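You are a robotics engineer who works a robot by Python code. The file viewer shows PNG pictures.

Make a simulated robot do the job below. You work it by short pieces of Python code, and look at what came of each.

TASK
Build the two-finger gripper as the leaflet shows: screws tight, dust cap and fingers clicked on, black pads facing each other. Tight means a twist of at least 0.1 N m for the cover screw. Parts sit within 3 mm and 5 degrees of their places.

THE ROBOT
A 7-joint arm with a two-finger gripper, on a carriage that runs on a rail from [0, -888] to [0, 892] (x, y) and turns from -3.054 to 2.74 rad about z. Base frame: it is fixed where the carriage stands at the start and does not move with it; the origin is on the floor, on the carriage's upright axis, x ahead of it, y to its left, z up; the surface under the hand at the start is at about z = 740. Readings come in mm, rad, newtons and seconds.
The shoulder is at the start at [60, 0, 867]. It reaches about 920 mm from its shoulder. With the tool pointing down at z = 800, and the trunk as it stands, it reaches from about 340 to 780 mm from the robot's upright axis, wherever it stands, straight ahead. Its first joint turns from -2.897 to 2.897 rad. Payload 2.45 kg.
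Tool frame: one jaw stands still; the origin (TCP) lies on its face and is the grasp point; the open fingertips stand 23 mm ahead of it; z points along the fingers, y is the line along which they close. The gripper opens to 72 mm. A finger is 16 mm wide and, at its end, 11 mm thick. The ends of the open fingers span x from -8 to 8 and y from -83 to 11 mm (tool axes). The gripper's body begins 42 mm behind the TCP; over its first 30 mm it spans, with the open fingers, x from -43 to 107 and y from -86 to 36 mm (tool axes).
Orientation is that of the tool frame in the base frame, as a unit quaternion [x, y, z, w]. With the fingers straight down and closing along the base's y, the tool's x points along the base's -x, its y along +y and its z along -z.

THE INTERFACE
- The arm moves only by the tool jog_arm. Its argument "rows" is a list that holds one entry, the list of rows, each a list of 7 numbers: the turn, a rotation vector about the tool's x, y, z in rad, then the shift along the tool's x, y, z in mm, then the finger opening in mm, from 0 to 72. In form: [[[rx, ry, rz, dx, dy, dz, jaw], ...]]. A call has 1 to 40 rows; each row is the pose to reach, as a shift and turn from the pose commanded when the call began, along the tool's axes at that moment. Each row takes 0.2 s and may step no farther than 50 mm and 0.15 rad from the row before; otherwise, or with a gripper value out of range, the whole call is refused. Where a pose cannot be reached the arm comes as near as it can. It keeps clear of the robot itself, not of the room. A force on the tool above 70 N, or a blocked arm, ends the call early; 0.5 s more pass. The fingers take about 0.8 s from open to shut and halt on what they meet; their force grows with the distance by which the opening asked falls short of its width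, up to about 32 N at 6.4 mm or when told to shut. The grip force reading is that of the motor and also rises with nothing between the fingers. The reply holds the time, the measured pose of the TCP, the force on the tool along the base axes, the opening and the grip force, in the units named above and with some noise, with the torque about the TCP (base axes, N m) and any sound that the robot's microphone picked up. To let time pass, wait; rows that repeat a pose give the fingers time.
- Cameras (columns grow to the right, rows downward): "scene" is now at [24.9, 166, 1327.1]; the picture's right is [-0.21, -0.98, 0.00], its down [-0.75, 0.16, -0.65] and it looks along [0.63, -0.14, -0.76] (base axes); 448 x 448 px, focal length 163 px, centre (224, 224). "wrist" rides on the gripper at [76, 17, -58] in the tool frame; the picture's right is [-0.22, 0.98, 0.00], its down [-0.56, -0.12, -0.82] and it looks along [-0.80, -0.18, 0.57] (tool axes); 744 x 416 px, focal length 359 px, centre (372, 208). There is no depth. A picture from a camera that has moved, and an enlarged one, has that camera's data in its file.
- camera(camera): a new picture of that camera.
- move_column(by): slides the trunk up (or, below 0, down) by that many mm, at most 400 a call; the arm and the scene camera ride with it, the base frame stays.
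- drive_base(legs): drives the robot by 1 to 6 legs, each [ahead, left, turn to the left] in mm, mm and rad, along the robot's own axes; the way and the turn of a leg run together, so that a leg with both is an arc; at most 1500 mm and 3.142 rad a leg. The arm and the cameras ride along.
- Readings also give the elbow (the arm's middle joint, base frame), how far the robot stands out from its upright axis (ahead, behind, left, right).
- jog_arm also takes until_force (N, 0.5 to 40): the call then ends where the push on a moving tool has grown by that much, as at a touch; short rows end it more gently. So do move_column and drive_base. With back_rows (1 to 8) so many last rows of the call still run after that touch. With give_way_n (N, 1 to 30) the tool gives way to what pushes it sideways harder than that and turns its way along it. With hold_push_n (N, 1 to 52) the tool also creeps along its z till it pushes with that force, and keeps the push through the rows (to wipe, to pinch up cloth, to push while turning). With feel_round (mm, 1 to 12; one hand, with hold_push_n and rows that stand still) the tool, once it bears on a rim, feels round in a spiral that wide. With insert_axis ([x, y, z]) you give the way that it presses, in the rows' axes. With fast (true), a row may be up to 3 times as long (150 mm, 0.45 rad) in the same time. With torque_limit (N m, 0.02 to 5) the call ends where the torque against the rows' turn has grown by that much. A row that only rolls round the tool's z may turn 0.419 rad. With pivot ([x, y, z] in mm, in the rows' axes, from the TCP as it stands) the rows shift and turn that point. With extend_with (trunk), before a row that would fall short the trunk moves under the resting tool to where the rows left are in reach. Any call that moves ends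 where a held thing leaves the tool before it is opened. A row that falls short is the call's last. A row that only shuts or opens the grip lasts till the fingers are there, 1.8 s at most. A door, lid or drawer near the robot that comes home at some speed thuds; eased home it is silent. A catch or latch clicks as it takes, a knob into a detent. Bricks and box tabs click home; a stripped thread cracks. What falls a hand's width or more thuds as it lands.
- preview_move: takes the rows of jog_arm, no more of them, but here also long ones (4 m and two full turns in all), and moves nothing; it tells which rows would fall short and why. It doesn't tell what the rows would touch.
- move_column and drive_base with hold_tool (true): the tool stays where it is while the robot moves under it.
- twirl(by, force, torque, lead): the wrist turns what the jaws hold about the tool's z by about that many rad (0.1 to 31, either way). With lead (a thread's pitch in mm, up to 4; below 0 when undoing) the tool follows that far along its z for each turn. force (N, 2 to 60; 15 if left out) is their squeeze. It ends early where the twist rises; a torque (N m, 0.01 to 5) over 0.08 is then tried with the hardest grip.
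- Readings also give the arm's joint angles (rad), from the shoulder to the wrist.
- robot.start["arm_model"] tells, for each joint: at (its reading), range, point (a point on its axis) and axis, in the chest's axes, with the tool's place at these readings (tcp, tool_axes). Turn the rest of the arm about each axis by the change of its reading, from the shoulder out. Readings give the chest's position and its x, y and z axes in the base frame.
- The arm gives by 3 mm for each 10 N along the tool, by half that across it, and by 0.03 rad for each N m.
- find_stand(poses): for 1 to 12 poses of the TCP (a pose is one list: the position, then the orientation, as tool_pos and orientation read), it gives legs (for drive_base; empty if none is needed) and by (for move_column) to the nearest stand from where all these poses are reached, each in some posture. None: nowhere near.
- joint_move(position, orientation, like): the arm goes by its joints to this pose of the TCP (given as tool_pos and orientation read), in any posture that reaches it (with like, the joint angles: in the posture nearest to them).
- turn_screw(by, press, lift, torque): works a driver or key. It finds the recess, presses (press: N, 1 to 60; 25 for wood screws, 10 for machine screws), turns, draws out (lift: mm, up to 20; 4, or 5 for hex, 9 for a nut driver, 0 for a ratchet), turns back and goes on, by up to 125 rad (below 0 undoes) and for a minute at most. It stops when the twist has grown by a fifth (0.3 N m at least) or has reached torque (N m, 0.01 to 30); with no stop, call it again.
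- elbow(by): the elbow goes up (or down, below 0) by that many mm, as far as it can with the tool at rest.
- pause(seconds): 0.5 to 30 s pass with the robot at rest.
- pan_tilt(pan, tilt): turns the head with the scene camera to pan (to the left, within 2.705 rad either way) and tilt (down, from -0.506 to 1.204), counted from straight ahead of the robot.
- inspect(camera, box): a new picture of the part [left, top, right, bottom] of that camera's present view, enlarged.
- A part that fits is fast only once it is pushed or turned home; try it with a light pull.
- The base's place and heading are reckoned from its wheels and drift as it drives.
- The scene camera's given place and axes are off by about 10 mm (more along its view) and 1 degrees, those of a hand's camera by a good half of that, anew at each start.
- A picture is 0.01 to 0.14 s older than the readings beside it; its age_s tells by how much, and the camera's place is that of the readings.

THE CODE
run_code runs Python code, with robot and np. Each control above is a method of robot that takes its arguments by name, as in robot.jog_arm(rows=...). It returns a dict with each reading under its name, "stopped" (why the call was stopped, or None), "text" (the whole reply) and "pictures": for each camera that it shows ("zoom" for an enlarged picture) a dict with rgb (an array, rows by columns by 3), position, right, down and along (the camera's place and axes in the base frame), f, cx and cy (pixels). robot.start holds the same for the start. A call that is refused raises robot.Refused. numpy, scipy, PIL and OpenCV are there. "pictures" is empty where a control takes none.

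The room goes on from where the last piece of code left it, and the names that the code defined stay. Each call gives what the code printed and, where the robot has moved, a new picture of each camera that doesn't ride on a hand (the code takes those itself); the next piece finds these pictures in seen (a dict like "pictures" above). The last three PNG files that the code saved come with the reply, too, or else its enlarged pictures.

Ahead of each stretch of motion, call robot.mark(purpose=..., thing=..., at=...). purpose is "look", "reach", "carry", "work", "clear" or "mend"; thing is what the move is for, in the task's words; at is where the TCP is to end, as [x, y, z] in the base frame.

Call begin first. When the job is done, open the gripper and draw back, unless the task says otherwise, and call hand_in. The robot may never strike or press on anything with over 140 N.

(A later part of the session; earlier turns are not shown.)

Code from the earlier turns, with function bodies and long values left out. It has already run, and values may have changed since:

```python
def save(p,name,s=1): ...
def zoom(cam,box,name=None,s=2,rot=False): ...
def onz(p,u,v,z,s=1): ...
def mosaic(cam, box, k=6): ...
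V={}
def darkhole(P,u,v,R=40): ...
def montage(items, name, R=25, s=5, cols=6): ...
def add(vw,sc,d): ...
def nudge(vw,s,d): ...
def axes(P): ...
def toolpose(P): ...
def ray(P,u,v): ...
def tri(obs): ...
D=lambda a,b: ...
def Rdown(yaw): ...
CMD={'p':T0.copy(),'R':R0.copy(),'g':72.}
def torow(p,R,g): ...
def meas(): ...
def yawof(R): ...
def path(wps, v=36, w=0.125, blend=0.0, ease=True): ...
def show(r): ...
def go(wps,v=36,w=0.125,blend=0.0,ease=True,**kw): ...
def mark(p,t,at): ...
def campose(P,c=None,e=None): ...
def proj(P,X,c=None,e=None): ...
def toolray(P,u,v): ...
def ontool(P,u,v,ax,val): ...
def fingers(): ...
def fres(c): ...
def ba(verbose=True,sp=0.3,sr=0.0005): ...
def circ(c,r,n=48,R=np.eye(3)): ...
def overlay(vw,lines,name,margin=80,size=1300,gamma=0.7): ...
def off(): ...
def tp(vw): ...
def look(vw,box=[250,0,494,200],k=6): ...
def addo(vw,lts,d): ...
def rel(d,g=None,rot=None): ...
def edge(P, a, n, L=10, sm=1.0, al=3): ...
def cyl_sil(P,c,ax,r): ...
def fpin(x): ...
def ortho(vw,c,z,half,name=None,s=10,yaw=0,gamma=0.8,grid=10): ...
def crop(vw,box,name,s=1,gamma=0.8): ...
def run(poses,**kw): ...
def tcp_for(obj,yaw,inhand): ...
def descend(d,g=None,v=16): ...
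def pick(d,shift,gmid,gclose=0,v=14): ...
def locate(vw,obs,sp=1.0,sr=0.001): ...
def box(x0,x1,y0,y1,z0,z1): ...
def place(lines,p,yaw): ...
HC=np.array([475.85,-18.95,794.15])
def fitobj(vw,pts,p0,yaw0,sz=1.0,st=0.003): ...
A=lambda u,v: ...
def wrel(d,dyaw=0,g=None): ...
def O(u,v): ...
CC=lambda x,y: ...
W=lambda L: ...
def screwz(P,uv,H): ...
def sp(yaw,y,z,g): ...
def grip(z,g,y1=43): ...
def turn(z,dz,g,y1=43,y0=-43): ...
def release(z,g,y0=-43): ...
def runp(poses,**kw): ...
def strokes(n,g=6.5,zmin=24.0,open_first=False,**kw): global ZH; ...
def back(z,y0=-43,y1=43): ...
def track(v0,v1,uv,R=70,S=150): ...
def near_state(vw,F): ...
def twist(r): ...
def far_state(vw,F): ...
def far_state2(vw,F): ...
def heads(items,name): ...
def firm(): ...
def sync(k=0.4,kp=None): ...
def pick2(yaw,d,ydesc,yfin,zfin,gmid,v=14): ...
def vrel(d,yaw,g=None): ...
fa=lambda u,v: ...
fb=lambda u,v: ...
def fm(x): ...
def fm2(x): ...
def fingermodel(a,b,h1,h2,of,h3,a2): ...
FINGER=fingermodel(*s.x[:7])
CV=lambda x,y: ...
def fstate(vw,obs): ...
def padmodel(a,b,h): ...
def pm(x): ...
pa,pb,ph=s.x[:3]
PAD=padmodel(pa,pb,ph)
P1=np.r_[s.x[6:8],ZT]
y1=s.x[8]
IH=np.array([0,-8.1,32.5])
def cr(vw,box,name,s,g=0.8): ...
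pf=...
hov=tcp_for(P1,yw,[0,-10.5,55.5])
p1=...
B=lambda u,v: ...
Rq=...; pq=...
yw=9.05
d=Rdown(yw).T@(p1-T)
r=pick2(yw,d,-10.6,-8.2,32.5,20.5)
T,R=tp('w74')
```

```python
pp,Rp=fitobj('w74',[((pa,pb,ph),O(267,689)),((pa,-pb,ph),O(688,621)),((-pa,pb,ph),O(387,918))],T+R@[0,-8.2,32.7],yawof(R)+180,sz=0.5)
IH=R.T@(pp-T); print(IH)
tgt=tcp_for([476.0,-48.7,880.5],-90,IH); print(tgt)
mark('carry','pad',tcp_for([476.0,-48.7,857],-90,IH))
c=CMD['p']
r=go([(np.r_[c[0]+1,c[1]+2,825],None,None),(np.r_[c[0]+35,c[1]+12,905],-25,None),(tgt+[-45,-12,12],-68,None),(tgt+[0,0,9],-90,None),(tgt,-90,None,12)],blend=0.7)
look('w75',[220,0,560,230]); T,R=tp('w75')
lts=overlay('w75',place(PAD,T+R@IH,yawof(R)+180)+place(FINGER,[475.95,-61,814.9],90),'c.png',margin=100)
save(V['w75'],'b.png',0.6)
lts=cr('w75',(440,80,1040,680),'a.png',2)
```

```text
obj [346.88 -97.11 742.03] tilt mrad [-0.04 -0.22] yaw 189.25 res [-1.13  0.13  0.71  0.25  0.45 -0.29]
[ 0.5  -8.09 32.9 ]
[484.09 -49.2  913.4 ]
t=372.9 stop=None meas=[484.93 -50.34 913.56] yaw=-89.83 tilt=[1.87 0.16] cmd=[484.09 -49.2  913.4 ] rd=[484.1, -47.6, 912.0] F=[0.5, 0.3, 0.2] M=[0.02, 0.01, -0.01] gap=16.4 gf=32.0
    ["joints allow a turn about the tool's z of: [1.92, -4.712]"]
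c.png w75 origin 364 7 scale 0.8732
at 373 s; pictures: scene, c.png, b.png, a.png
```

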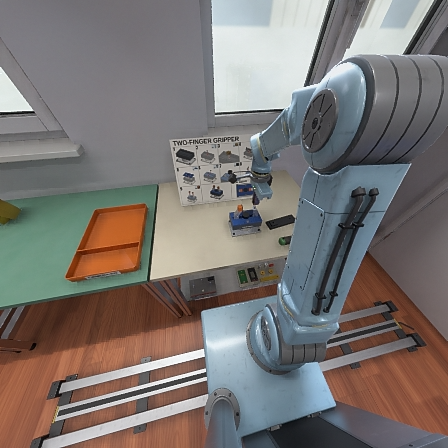

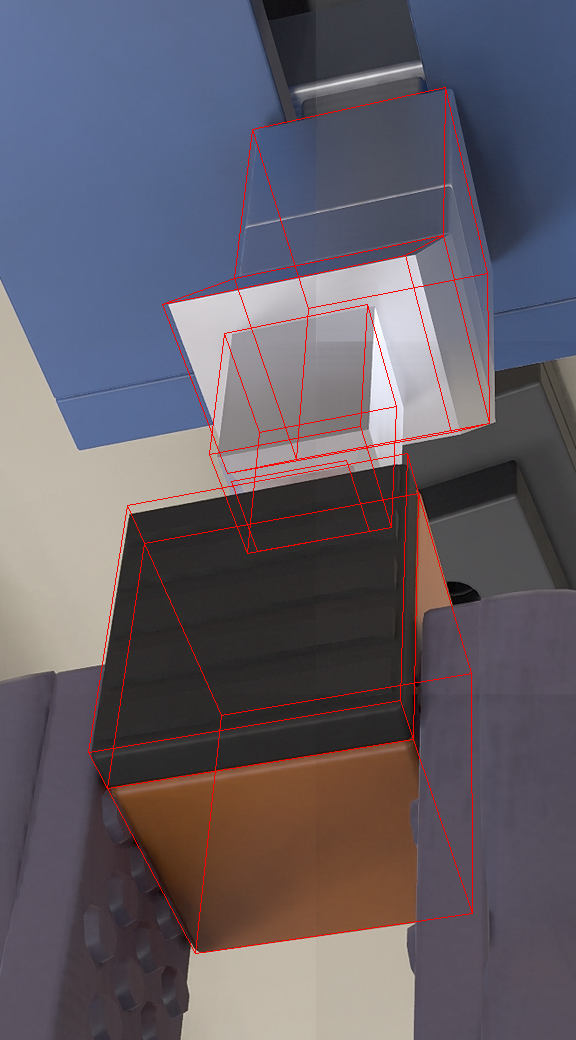

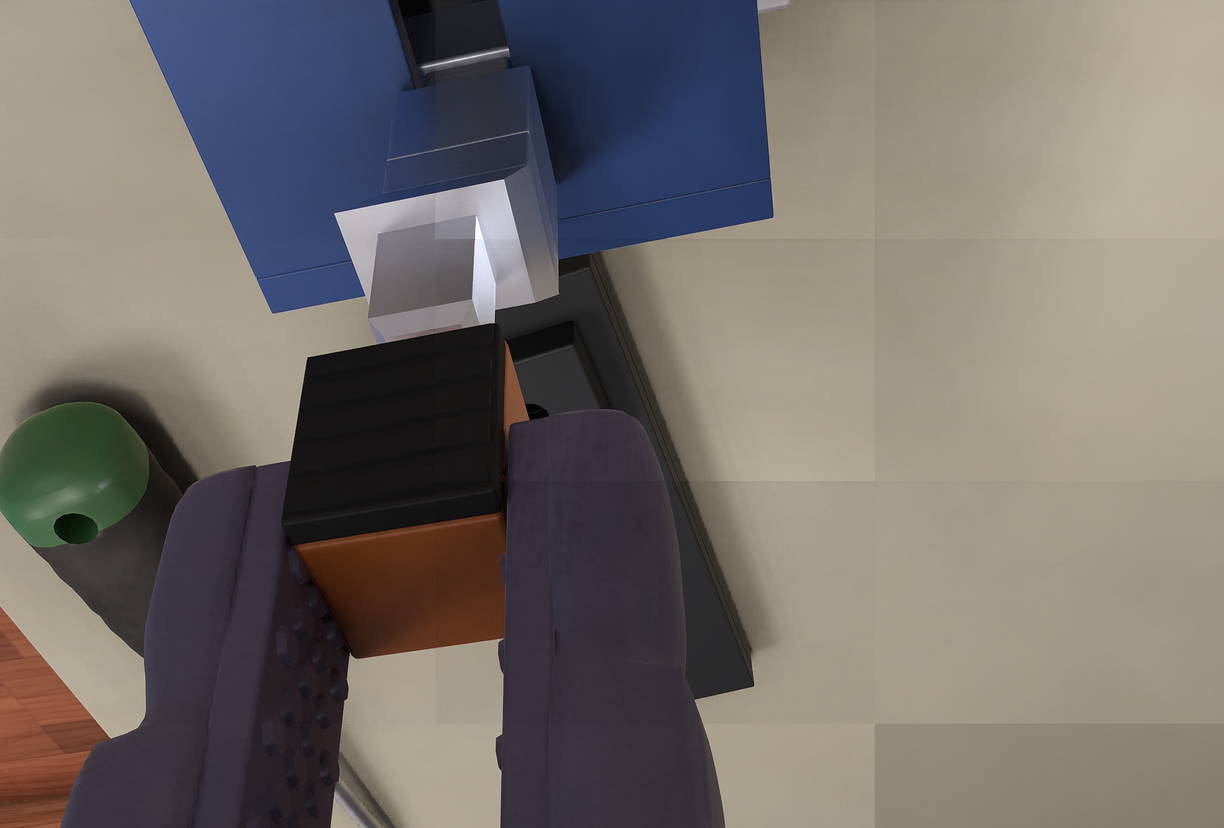

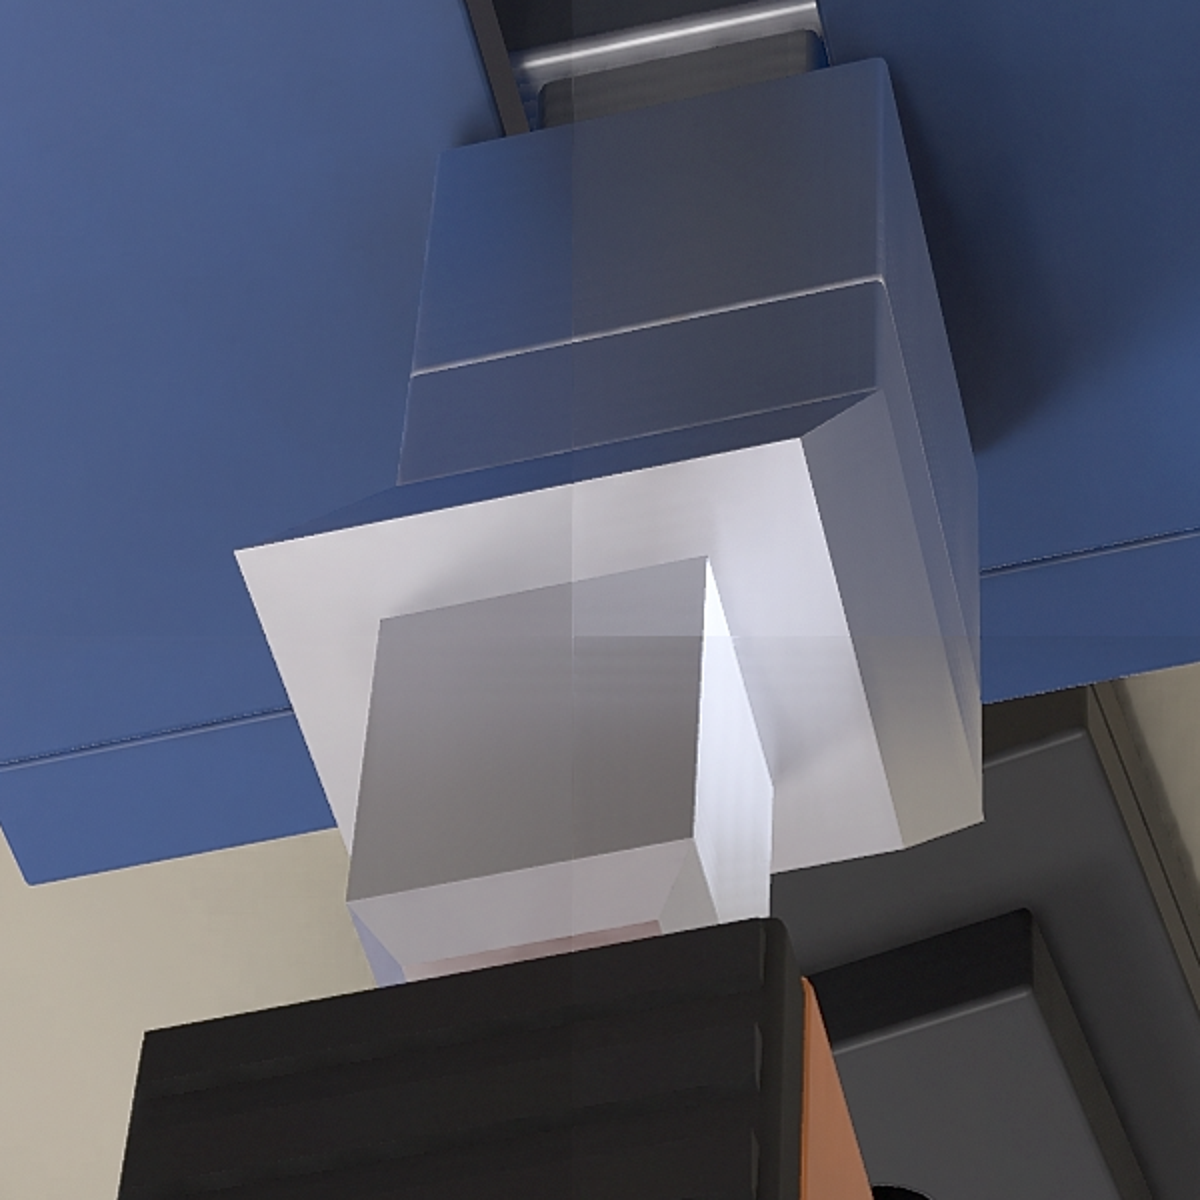

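```python
pts=[((8.48,8.34,0),O(441,151)),((8.48,-8.34,0),O(887,55)),((8.48,8.34,21.97),O(396,485)),((8.48,-8.34,21.97),O(880,387)),((19.18,8.34,42.09),O(233,551)),((19.18,-8.34,42.09),O(800,437)),((5.42,-8.34,42.09),O(903,849)),((-8.48,-8.34,21.97),O(984,820)),((16.3,5,42.09),O(380,620)),((16.3,-5,42.09),O(707,556))]
T,R=locate('w75',[(CV(-35.85,-61.8),O(30,886)),(CV(35.85,-61.8),B(773.5,217.5))])
print(T,yawof(R))
for sz in (0.3,3,1):
    pf,Rf=fitobj('w75',pts,[475.95,-61,814.9],90,sz=sz,st=0.01)
    top=pf+Rf@[12.3,0,56.8]; print('top',top,'rel tool',R.T@(top-T),'pad base',T+R@IH,'delta',top-(T+R@IH))
```

```text
w75 e [-0.63 -0.35 -0.26 -0.03 -0.14 -0.39] res [ 0.   -0.48 -0.05  0.49]
[484.28 -50.68 913.3 ] -89.85674904965178
obj [475.96 -61.14 815.06] tilt mrad [ 1.5  -1.01] yaw 89.94 res [-0.17 -1.78 -1.38 -1.75  1.72  2.28  0.75  2.41  2.7   0.45 -2.03  1.26 -1.41 -1.82 -0.06  1.77 -0.45 -1.29  0.3  -1.77]
top [475.91 -48.92 871.88] rel tool [ 1.77 -8.45 41.41] pad base [476.26 -50.2  880.38] delta [-0.35  1.28 -8.5 ]
obj [476.03 -60.9  815.51] tilt mrad [ 0.75 -0.5 ] yaw 89.93 res [-0.61 -1.92 -1.15 -2.08  1.26  2.42  1.1   2.34  1.97  0.38 -1.65  0.91 -0.9  -1.29  0.4   2.48 -0.91 -1.21  0.49 -1.85]
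top [476.01 -48.64 872.32] rel tool [ 2.06 -8.34 40.96] pad base [476.26 -50.2  880.38] delta [-0.25  1.56 -8.05]
obj [476.01 -60.96 815.4 ] tilt mrad [ 0.94 -0.63] yaw 89.93 res [-0.5  -1.89 -1.21 -1.99  1.38  2.38  1.01  2.36  2.15  0.4  -1.74  1.   -1.03 -1.43  0.28  2.3  -0.79 -1.23  0.44 -1.83]
top [475.99 -48.71 872.21] rel tool [ 1.99 -8.37 41.07] pad base [476.26 -50.2  880.38] delta [-0.27  1.49 -8.17]
at 373 s; pictures: none, as the robot has not moved
```

```python
dx,dy=-0.3,1.3
r=run([wrel([dx*0.7,dy*0.7,-2.2],-0.15),wrel([dx,dy,-5],-0.15)]+[wrel([dx,dy,-z],-0.15) for z in (8,10.5,13,16,19,21,22.5,24,25,26,27,28)],until_force=10)
look('w76',[220,0,560,230]); T,R=tp('w76')
lts=overlay('w76',place(PAD,T+R@IH,yawof(R)+180)+place(FINGER,pf,Rf),'a.png',margin=100)
save(V['w76'],'b.png',0.6)
S=mosaic('scene',[215,170,290,245],6); save(S,'c.png',2.5)
```

```text
t=376.4 stop=stopped in row 14: the force on the tool changed by as much as was asked; the commanded pose now lies on the row's line, as far along as the tool got meas=[484.38 -48.34 889.39] yaw=-90.21 tilt=[ 1.03 -0.13] cmd=[483.79 -47.9  885.4 ] rd=[482.8, -47.6, 888.6] F=[0.5, 0.9, 0.0] M=[0.01, -0.01, 0.0] gap=16.4 gf=32.3
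    ["joints allow a turn about the tool's z of: [4.014, -4.887]", "stopped in row 14: the force on the tool changed by as much as was asked; the commanded pose now lies on the row's line, as far along as the tool got"]
   CMD-> [483.79 -47.9  889.39] -90.14999999999999
a.png w76 origin 364 223 scale 1.0667
at 376 s; pictures: scene, a.png, b.png, c.png
```

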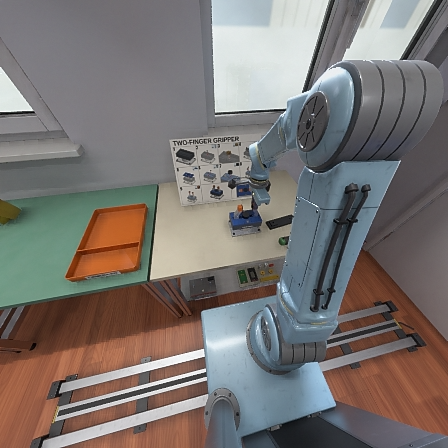

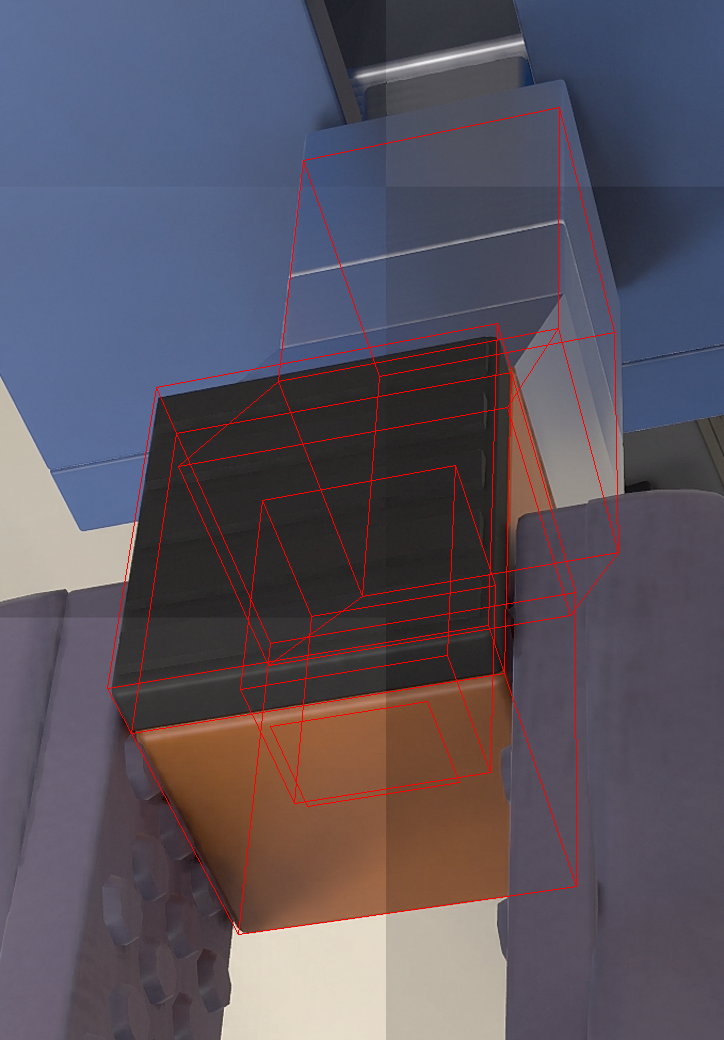

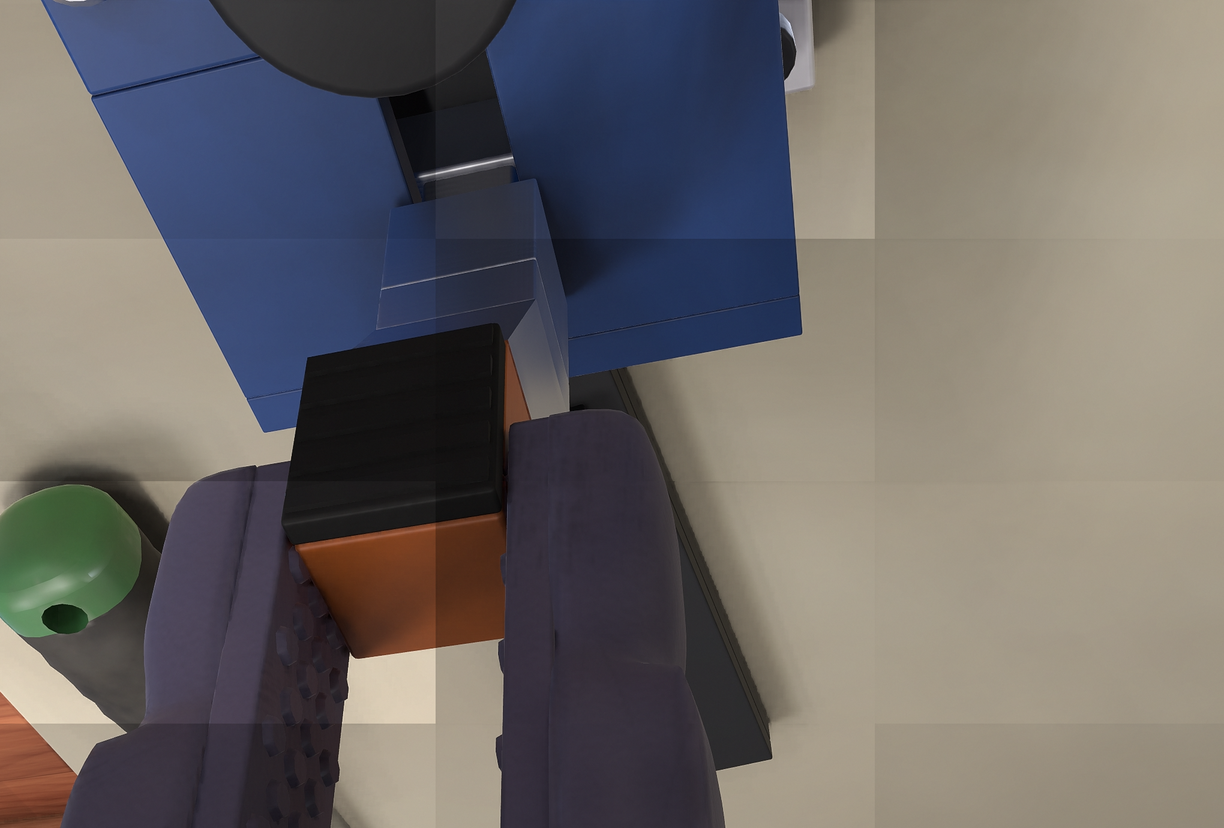

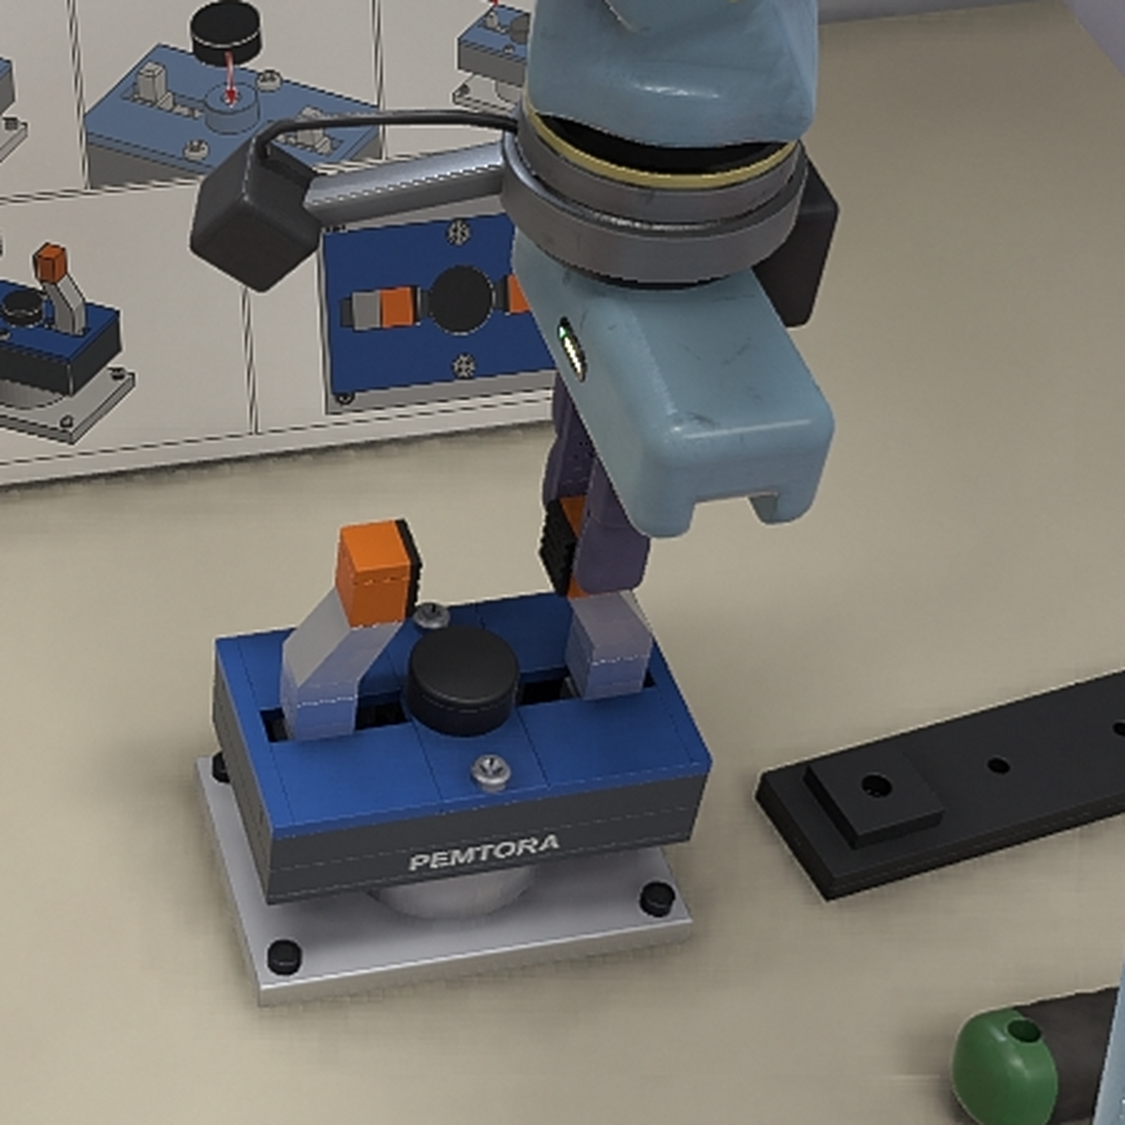

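```python
T,R=locate('w76',[(CV(-35.85,-61.8),B(263.3,432.5)),(CV(35.85,-61.8),B(802.5,334.3))])
print(T,T+R@IH)
pf2,Rf2=fitobj('w76',[((8.48,8.34,0),O(307,132)),((8.48,-8.34,0),O(566,78)),((8.48,8.34,21.97),O(281,349)),((8.48,-8.34,21.97),O(562,293))],pf,90,sz=0.5,st=0.005)
print(pf2+Rf2@[12.3,0,42.09], pf2-HC)
for k in V:
    if k.startswith('s'): print(k,V[k]['rgb'].shape,V[k]['cx'],V[k]['cy'],V[k]['f'])
S=mosaic('scene',[232,180,262,200],6); save(S,'a.png',7)
save(V['s0'],'b.png',1.2)
```

```text
w76 e [-0.83 -1.12 -0.06 -0.14 -0.24 -0.48] res [ 0.05 -0.7  -0.1   0.79]
[483.53 -49.46 889.34] [475.49 -48.94 856.43]
obj [475.97 -60.36 815.07] tilt mrad [-5.3  -1.42] yaw 90.29 res [-0.12 -0.72 -1.   -1.65 -0.4   0.92  1.42  1.5 ]
[475.85 -47.83 857.09] [  0.12 -41.41  20.92]
s0 (570, 1080, 3) 444.0 264.0 976.1999999999999
s1 (510, 870, 3) 354.0 564.0 976.1999999999999
s4 (450, 690, 3) 54.0 264.0 976.1999999999999
s21 (450, 450, 3) 114.0 264.0 976.1999999999999
s22 (450, 450, 3) 114.0 264.0 976.1999999999999
s31 (450, 450, 3) 114.0 264.0 976.1999999999999
s37 (450, 450, 3) 114.0 264.0 976.1999999999999
s41 (450, 450, 3) 114.0 264.0 976.1999999999999
s42 (450, 450, 3) 114.0 264.0 976.1999999999999
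s50 (570, 1080, 3) 444.0 264.0 976.1999999999999
at 376 s; pictures: a.png, b.png
```

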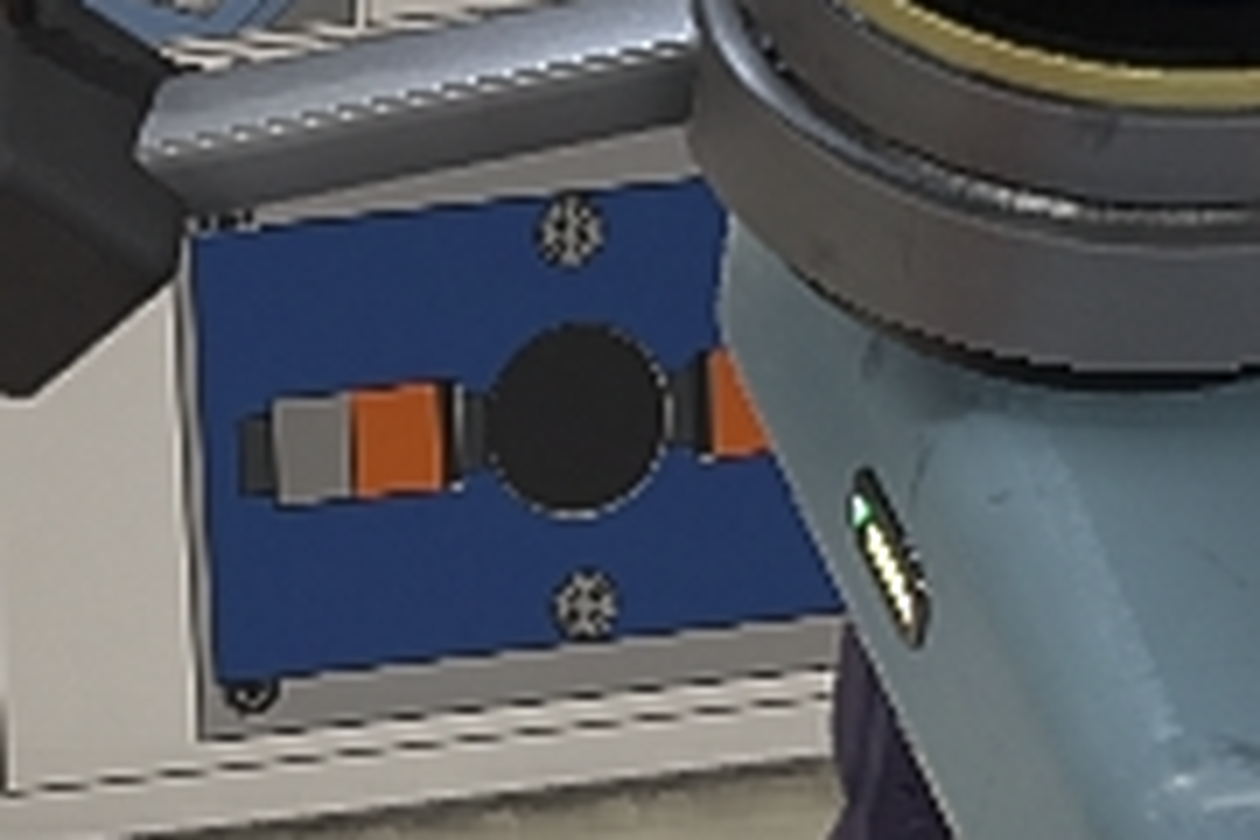

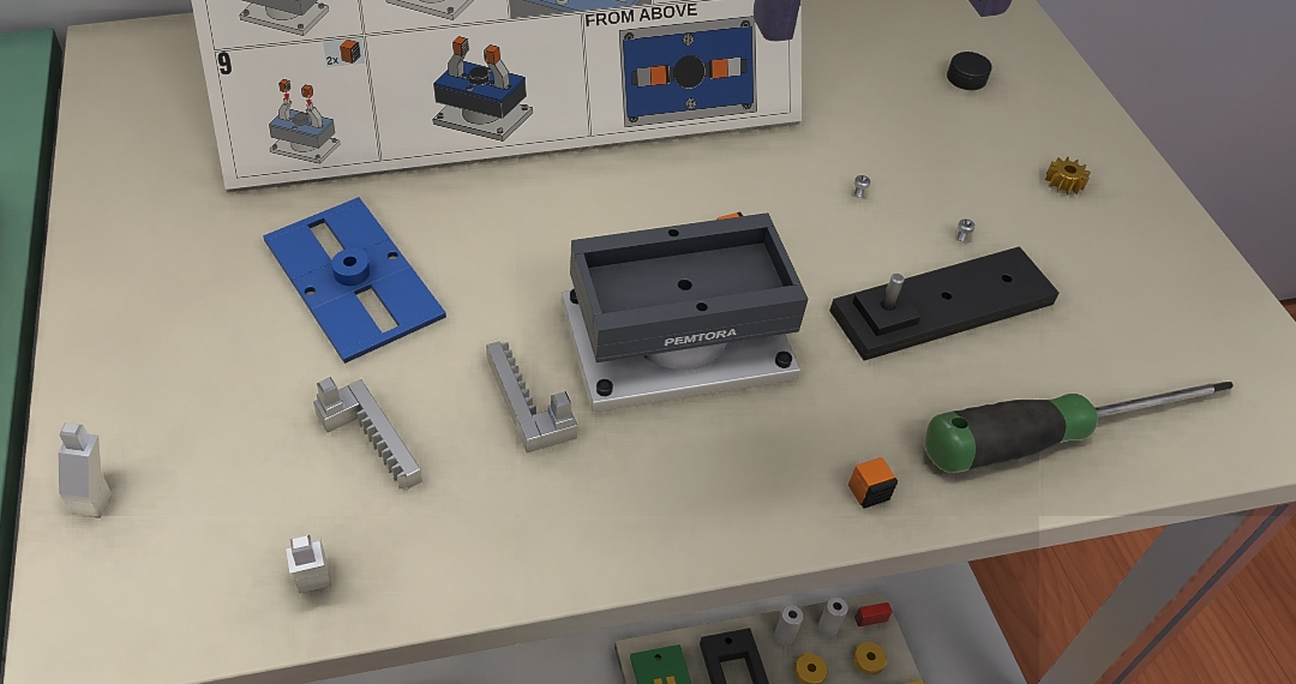

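```python
end=np.array([440,-100,990.])
mark('clear','pad',end)
r=run([vrel([0,0.8,0],-90,21),vrel([0,2.5,0],-90,25),vrel([0,3,-9],-90,26),vrel([0,3,-28],-90,30)])
look('w77',[220,0,560,230]); save(V['w77'],'b.png',0.6)
r=go([(CMD['p']+[-3,-3,25],None,42),(end,None,72)],blend=0.7)
S=mosaic('scene',[215,170,290,245],6); save(S,'c.png',2.5)
S=mosaic('scene',[150,130,330,275],6); save(S,'a.png',1.2)
```

```text
t=377.6 stop=None meas=[487.46 -48.19 917.62] yaw=-89.83 tilt=[ 2.18 -0.71] cmd=[486.79 -47.9  917.39] rd=[487.6, -45.6, 917.6] F=[-0.4, -0.5, 0.3] M=[0.0, 0.01, -0.02] gap=30.4 gf=0.1
    ["joints allow a turn about the tool's z of: [4.014, -4.712]"]
t=379.1 stop=None meas=[439.02 -99.45 989.58] yaw=-89.93 tilt=[2.23 1.15] cmd=[ 440. -100.  990.] rd=[438.3, -99.5, 988.8] F=[-0.3, 0.7, 0.5] M=[0.03, -0.01, 0.0] gap=72.0 gf=0.0
    ["joints allow a turn about the tool's z of: [2.094, -4.014]"]
at 379 s; pictures: scene, b.png, c.png, a.png
```

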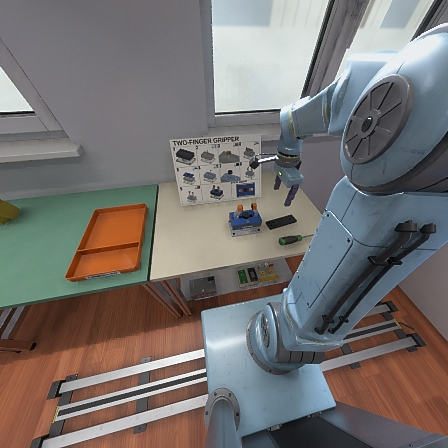

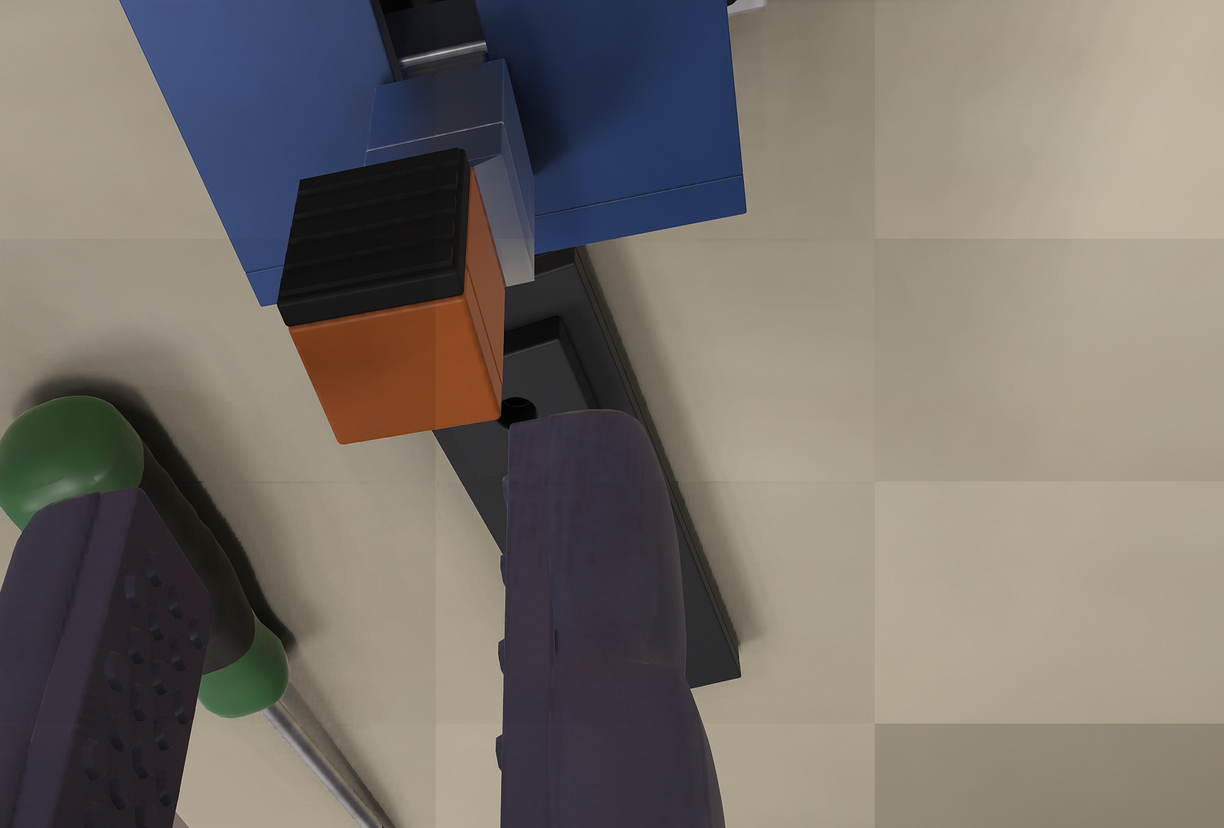

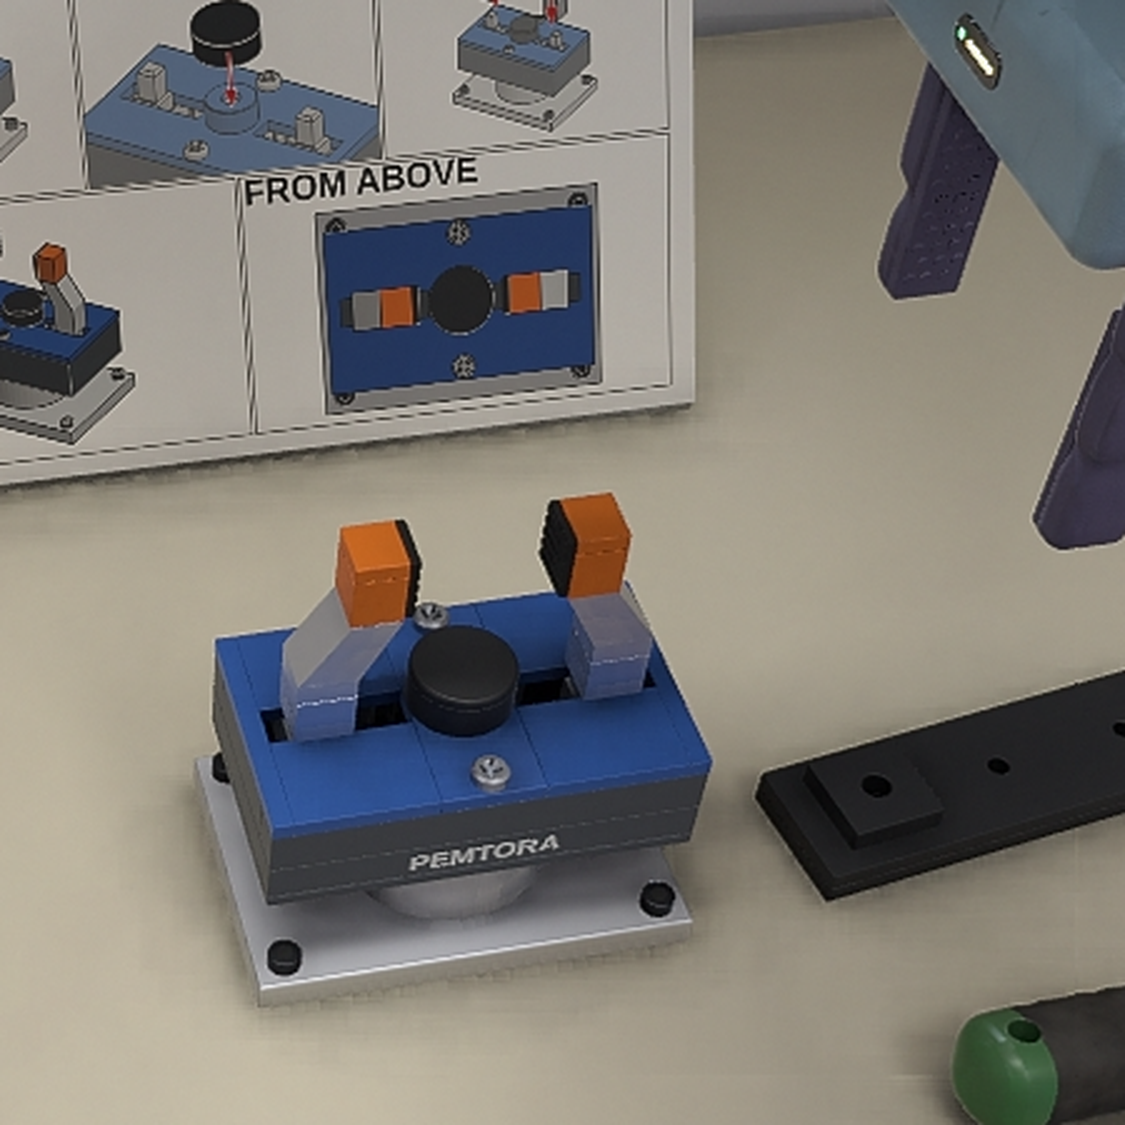

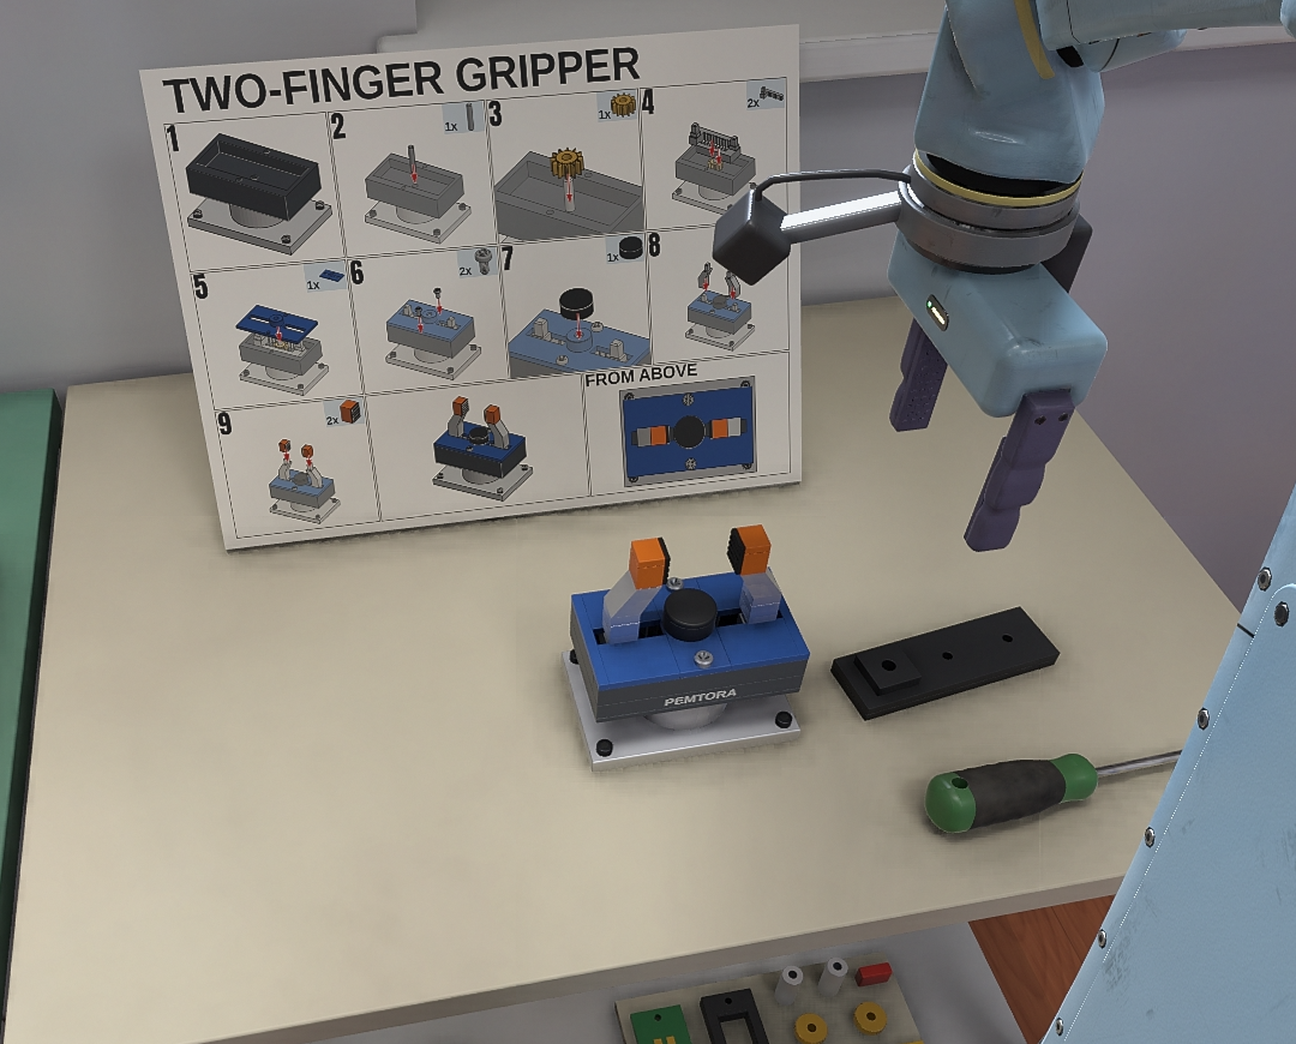

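```python
locate('w77',[(CV(-35.85,-61.8),B(261,306.5)),(CV(35.85,-61.8),B(746.5,212.7))])
pp,Rp=fitobj('w77',[((pa,pb,ph),B(287,326.5)),((pa,-pb,ph),B(463.5,294.5)),((-pa,pb,ph),B(340,445.5)),((-pa,-pb,ph),B(501,418.5)),((-pa,-pb,0),B(505.5,289))],[476,-48,856.8],90,sz=2,st=0.01)
pq,Rq=fitobj('w77',[((8.48,8.34,0),B(376.5,85)),((8.48,-8.34,0),B(505,58)),((-8.48,-8.34,21.97),B(534.5,280.5)),((8.48,-8.34,21.97),B(503,154)),((5.42,-8.34,42.09),B(505.5,287))],pf2,90,sz=0.5,st=0.01)
print(pq+Rq@[12.3,0,42.09],pq-HC)
```

```text
w77 e [ 0.09 -0.49  0.8  -0.17 -0.13 -0.2 ] res [-0.15 -0.23  0.17  0.32]
obj [475.49 -48.67 856.59] tilt mrad [ 3.35 -5.15] yaw 90.06 res [-1.3   2.21  1.11  0.25 -1.82 -1.83  1.7  -2.74  0.27  2.06]
obj [475.93 -60.46 814.9 ] tilt mrad [ 0.53 -1.93] yaw 90.07 res [-0.14  0.06  0.44 -2.13  0.18  2.15 -1.19  1.85  0.7  -1.65]
[475.83 -48.18 856.99] [  0.08 -41.51  20.75]
at 379 s; pictures: none, as the robot has not moved
```

Request:
hand_in()

```text
Handed in.
```

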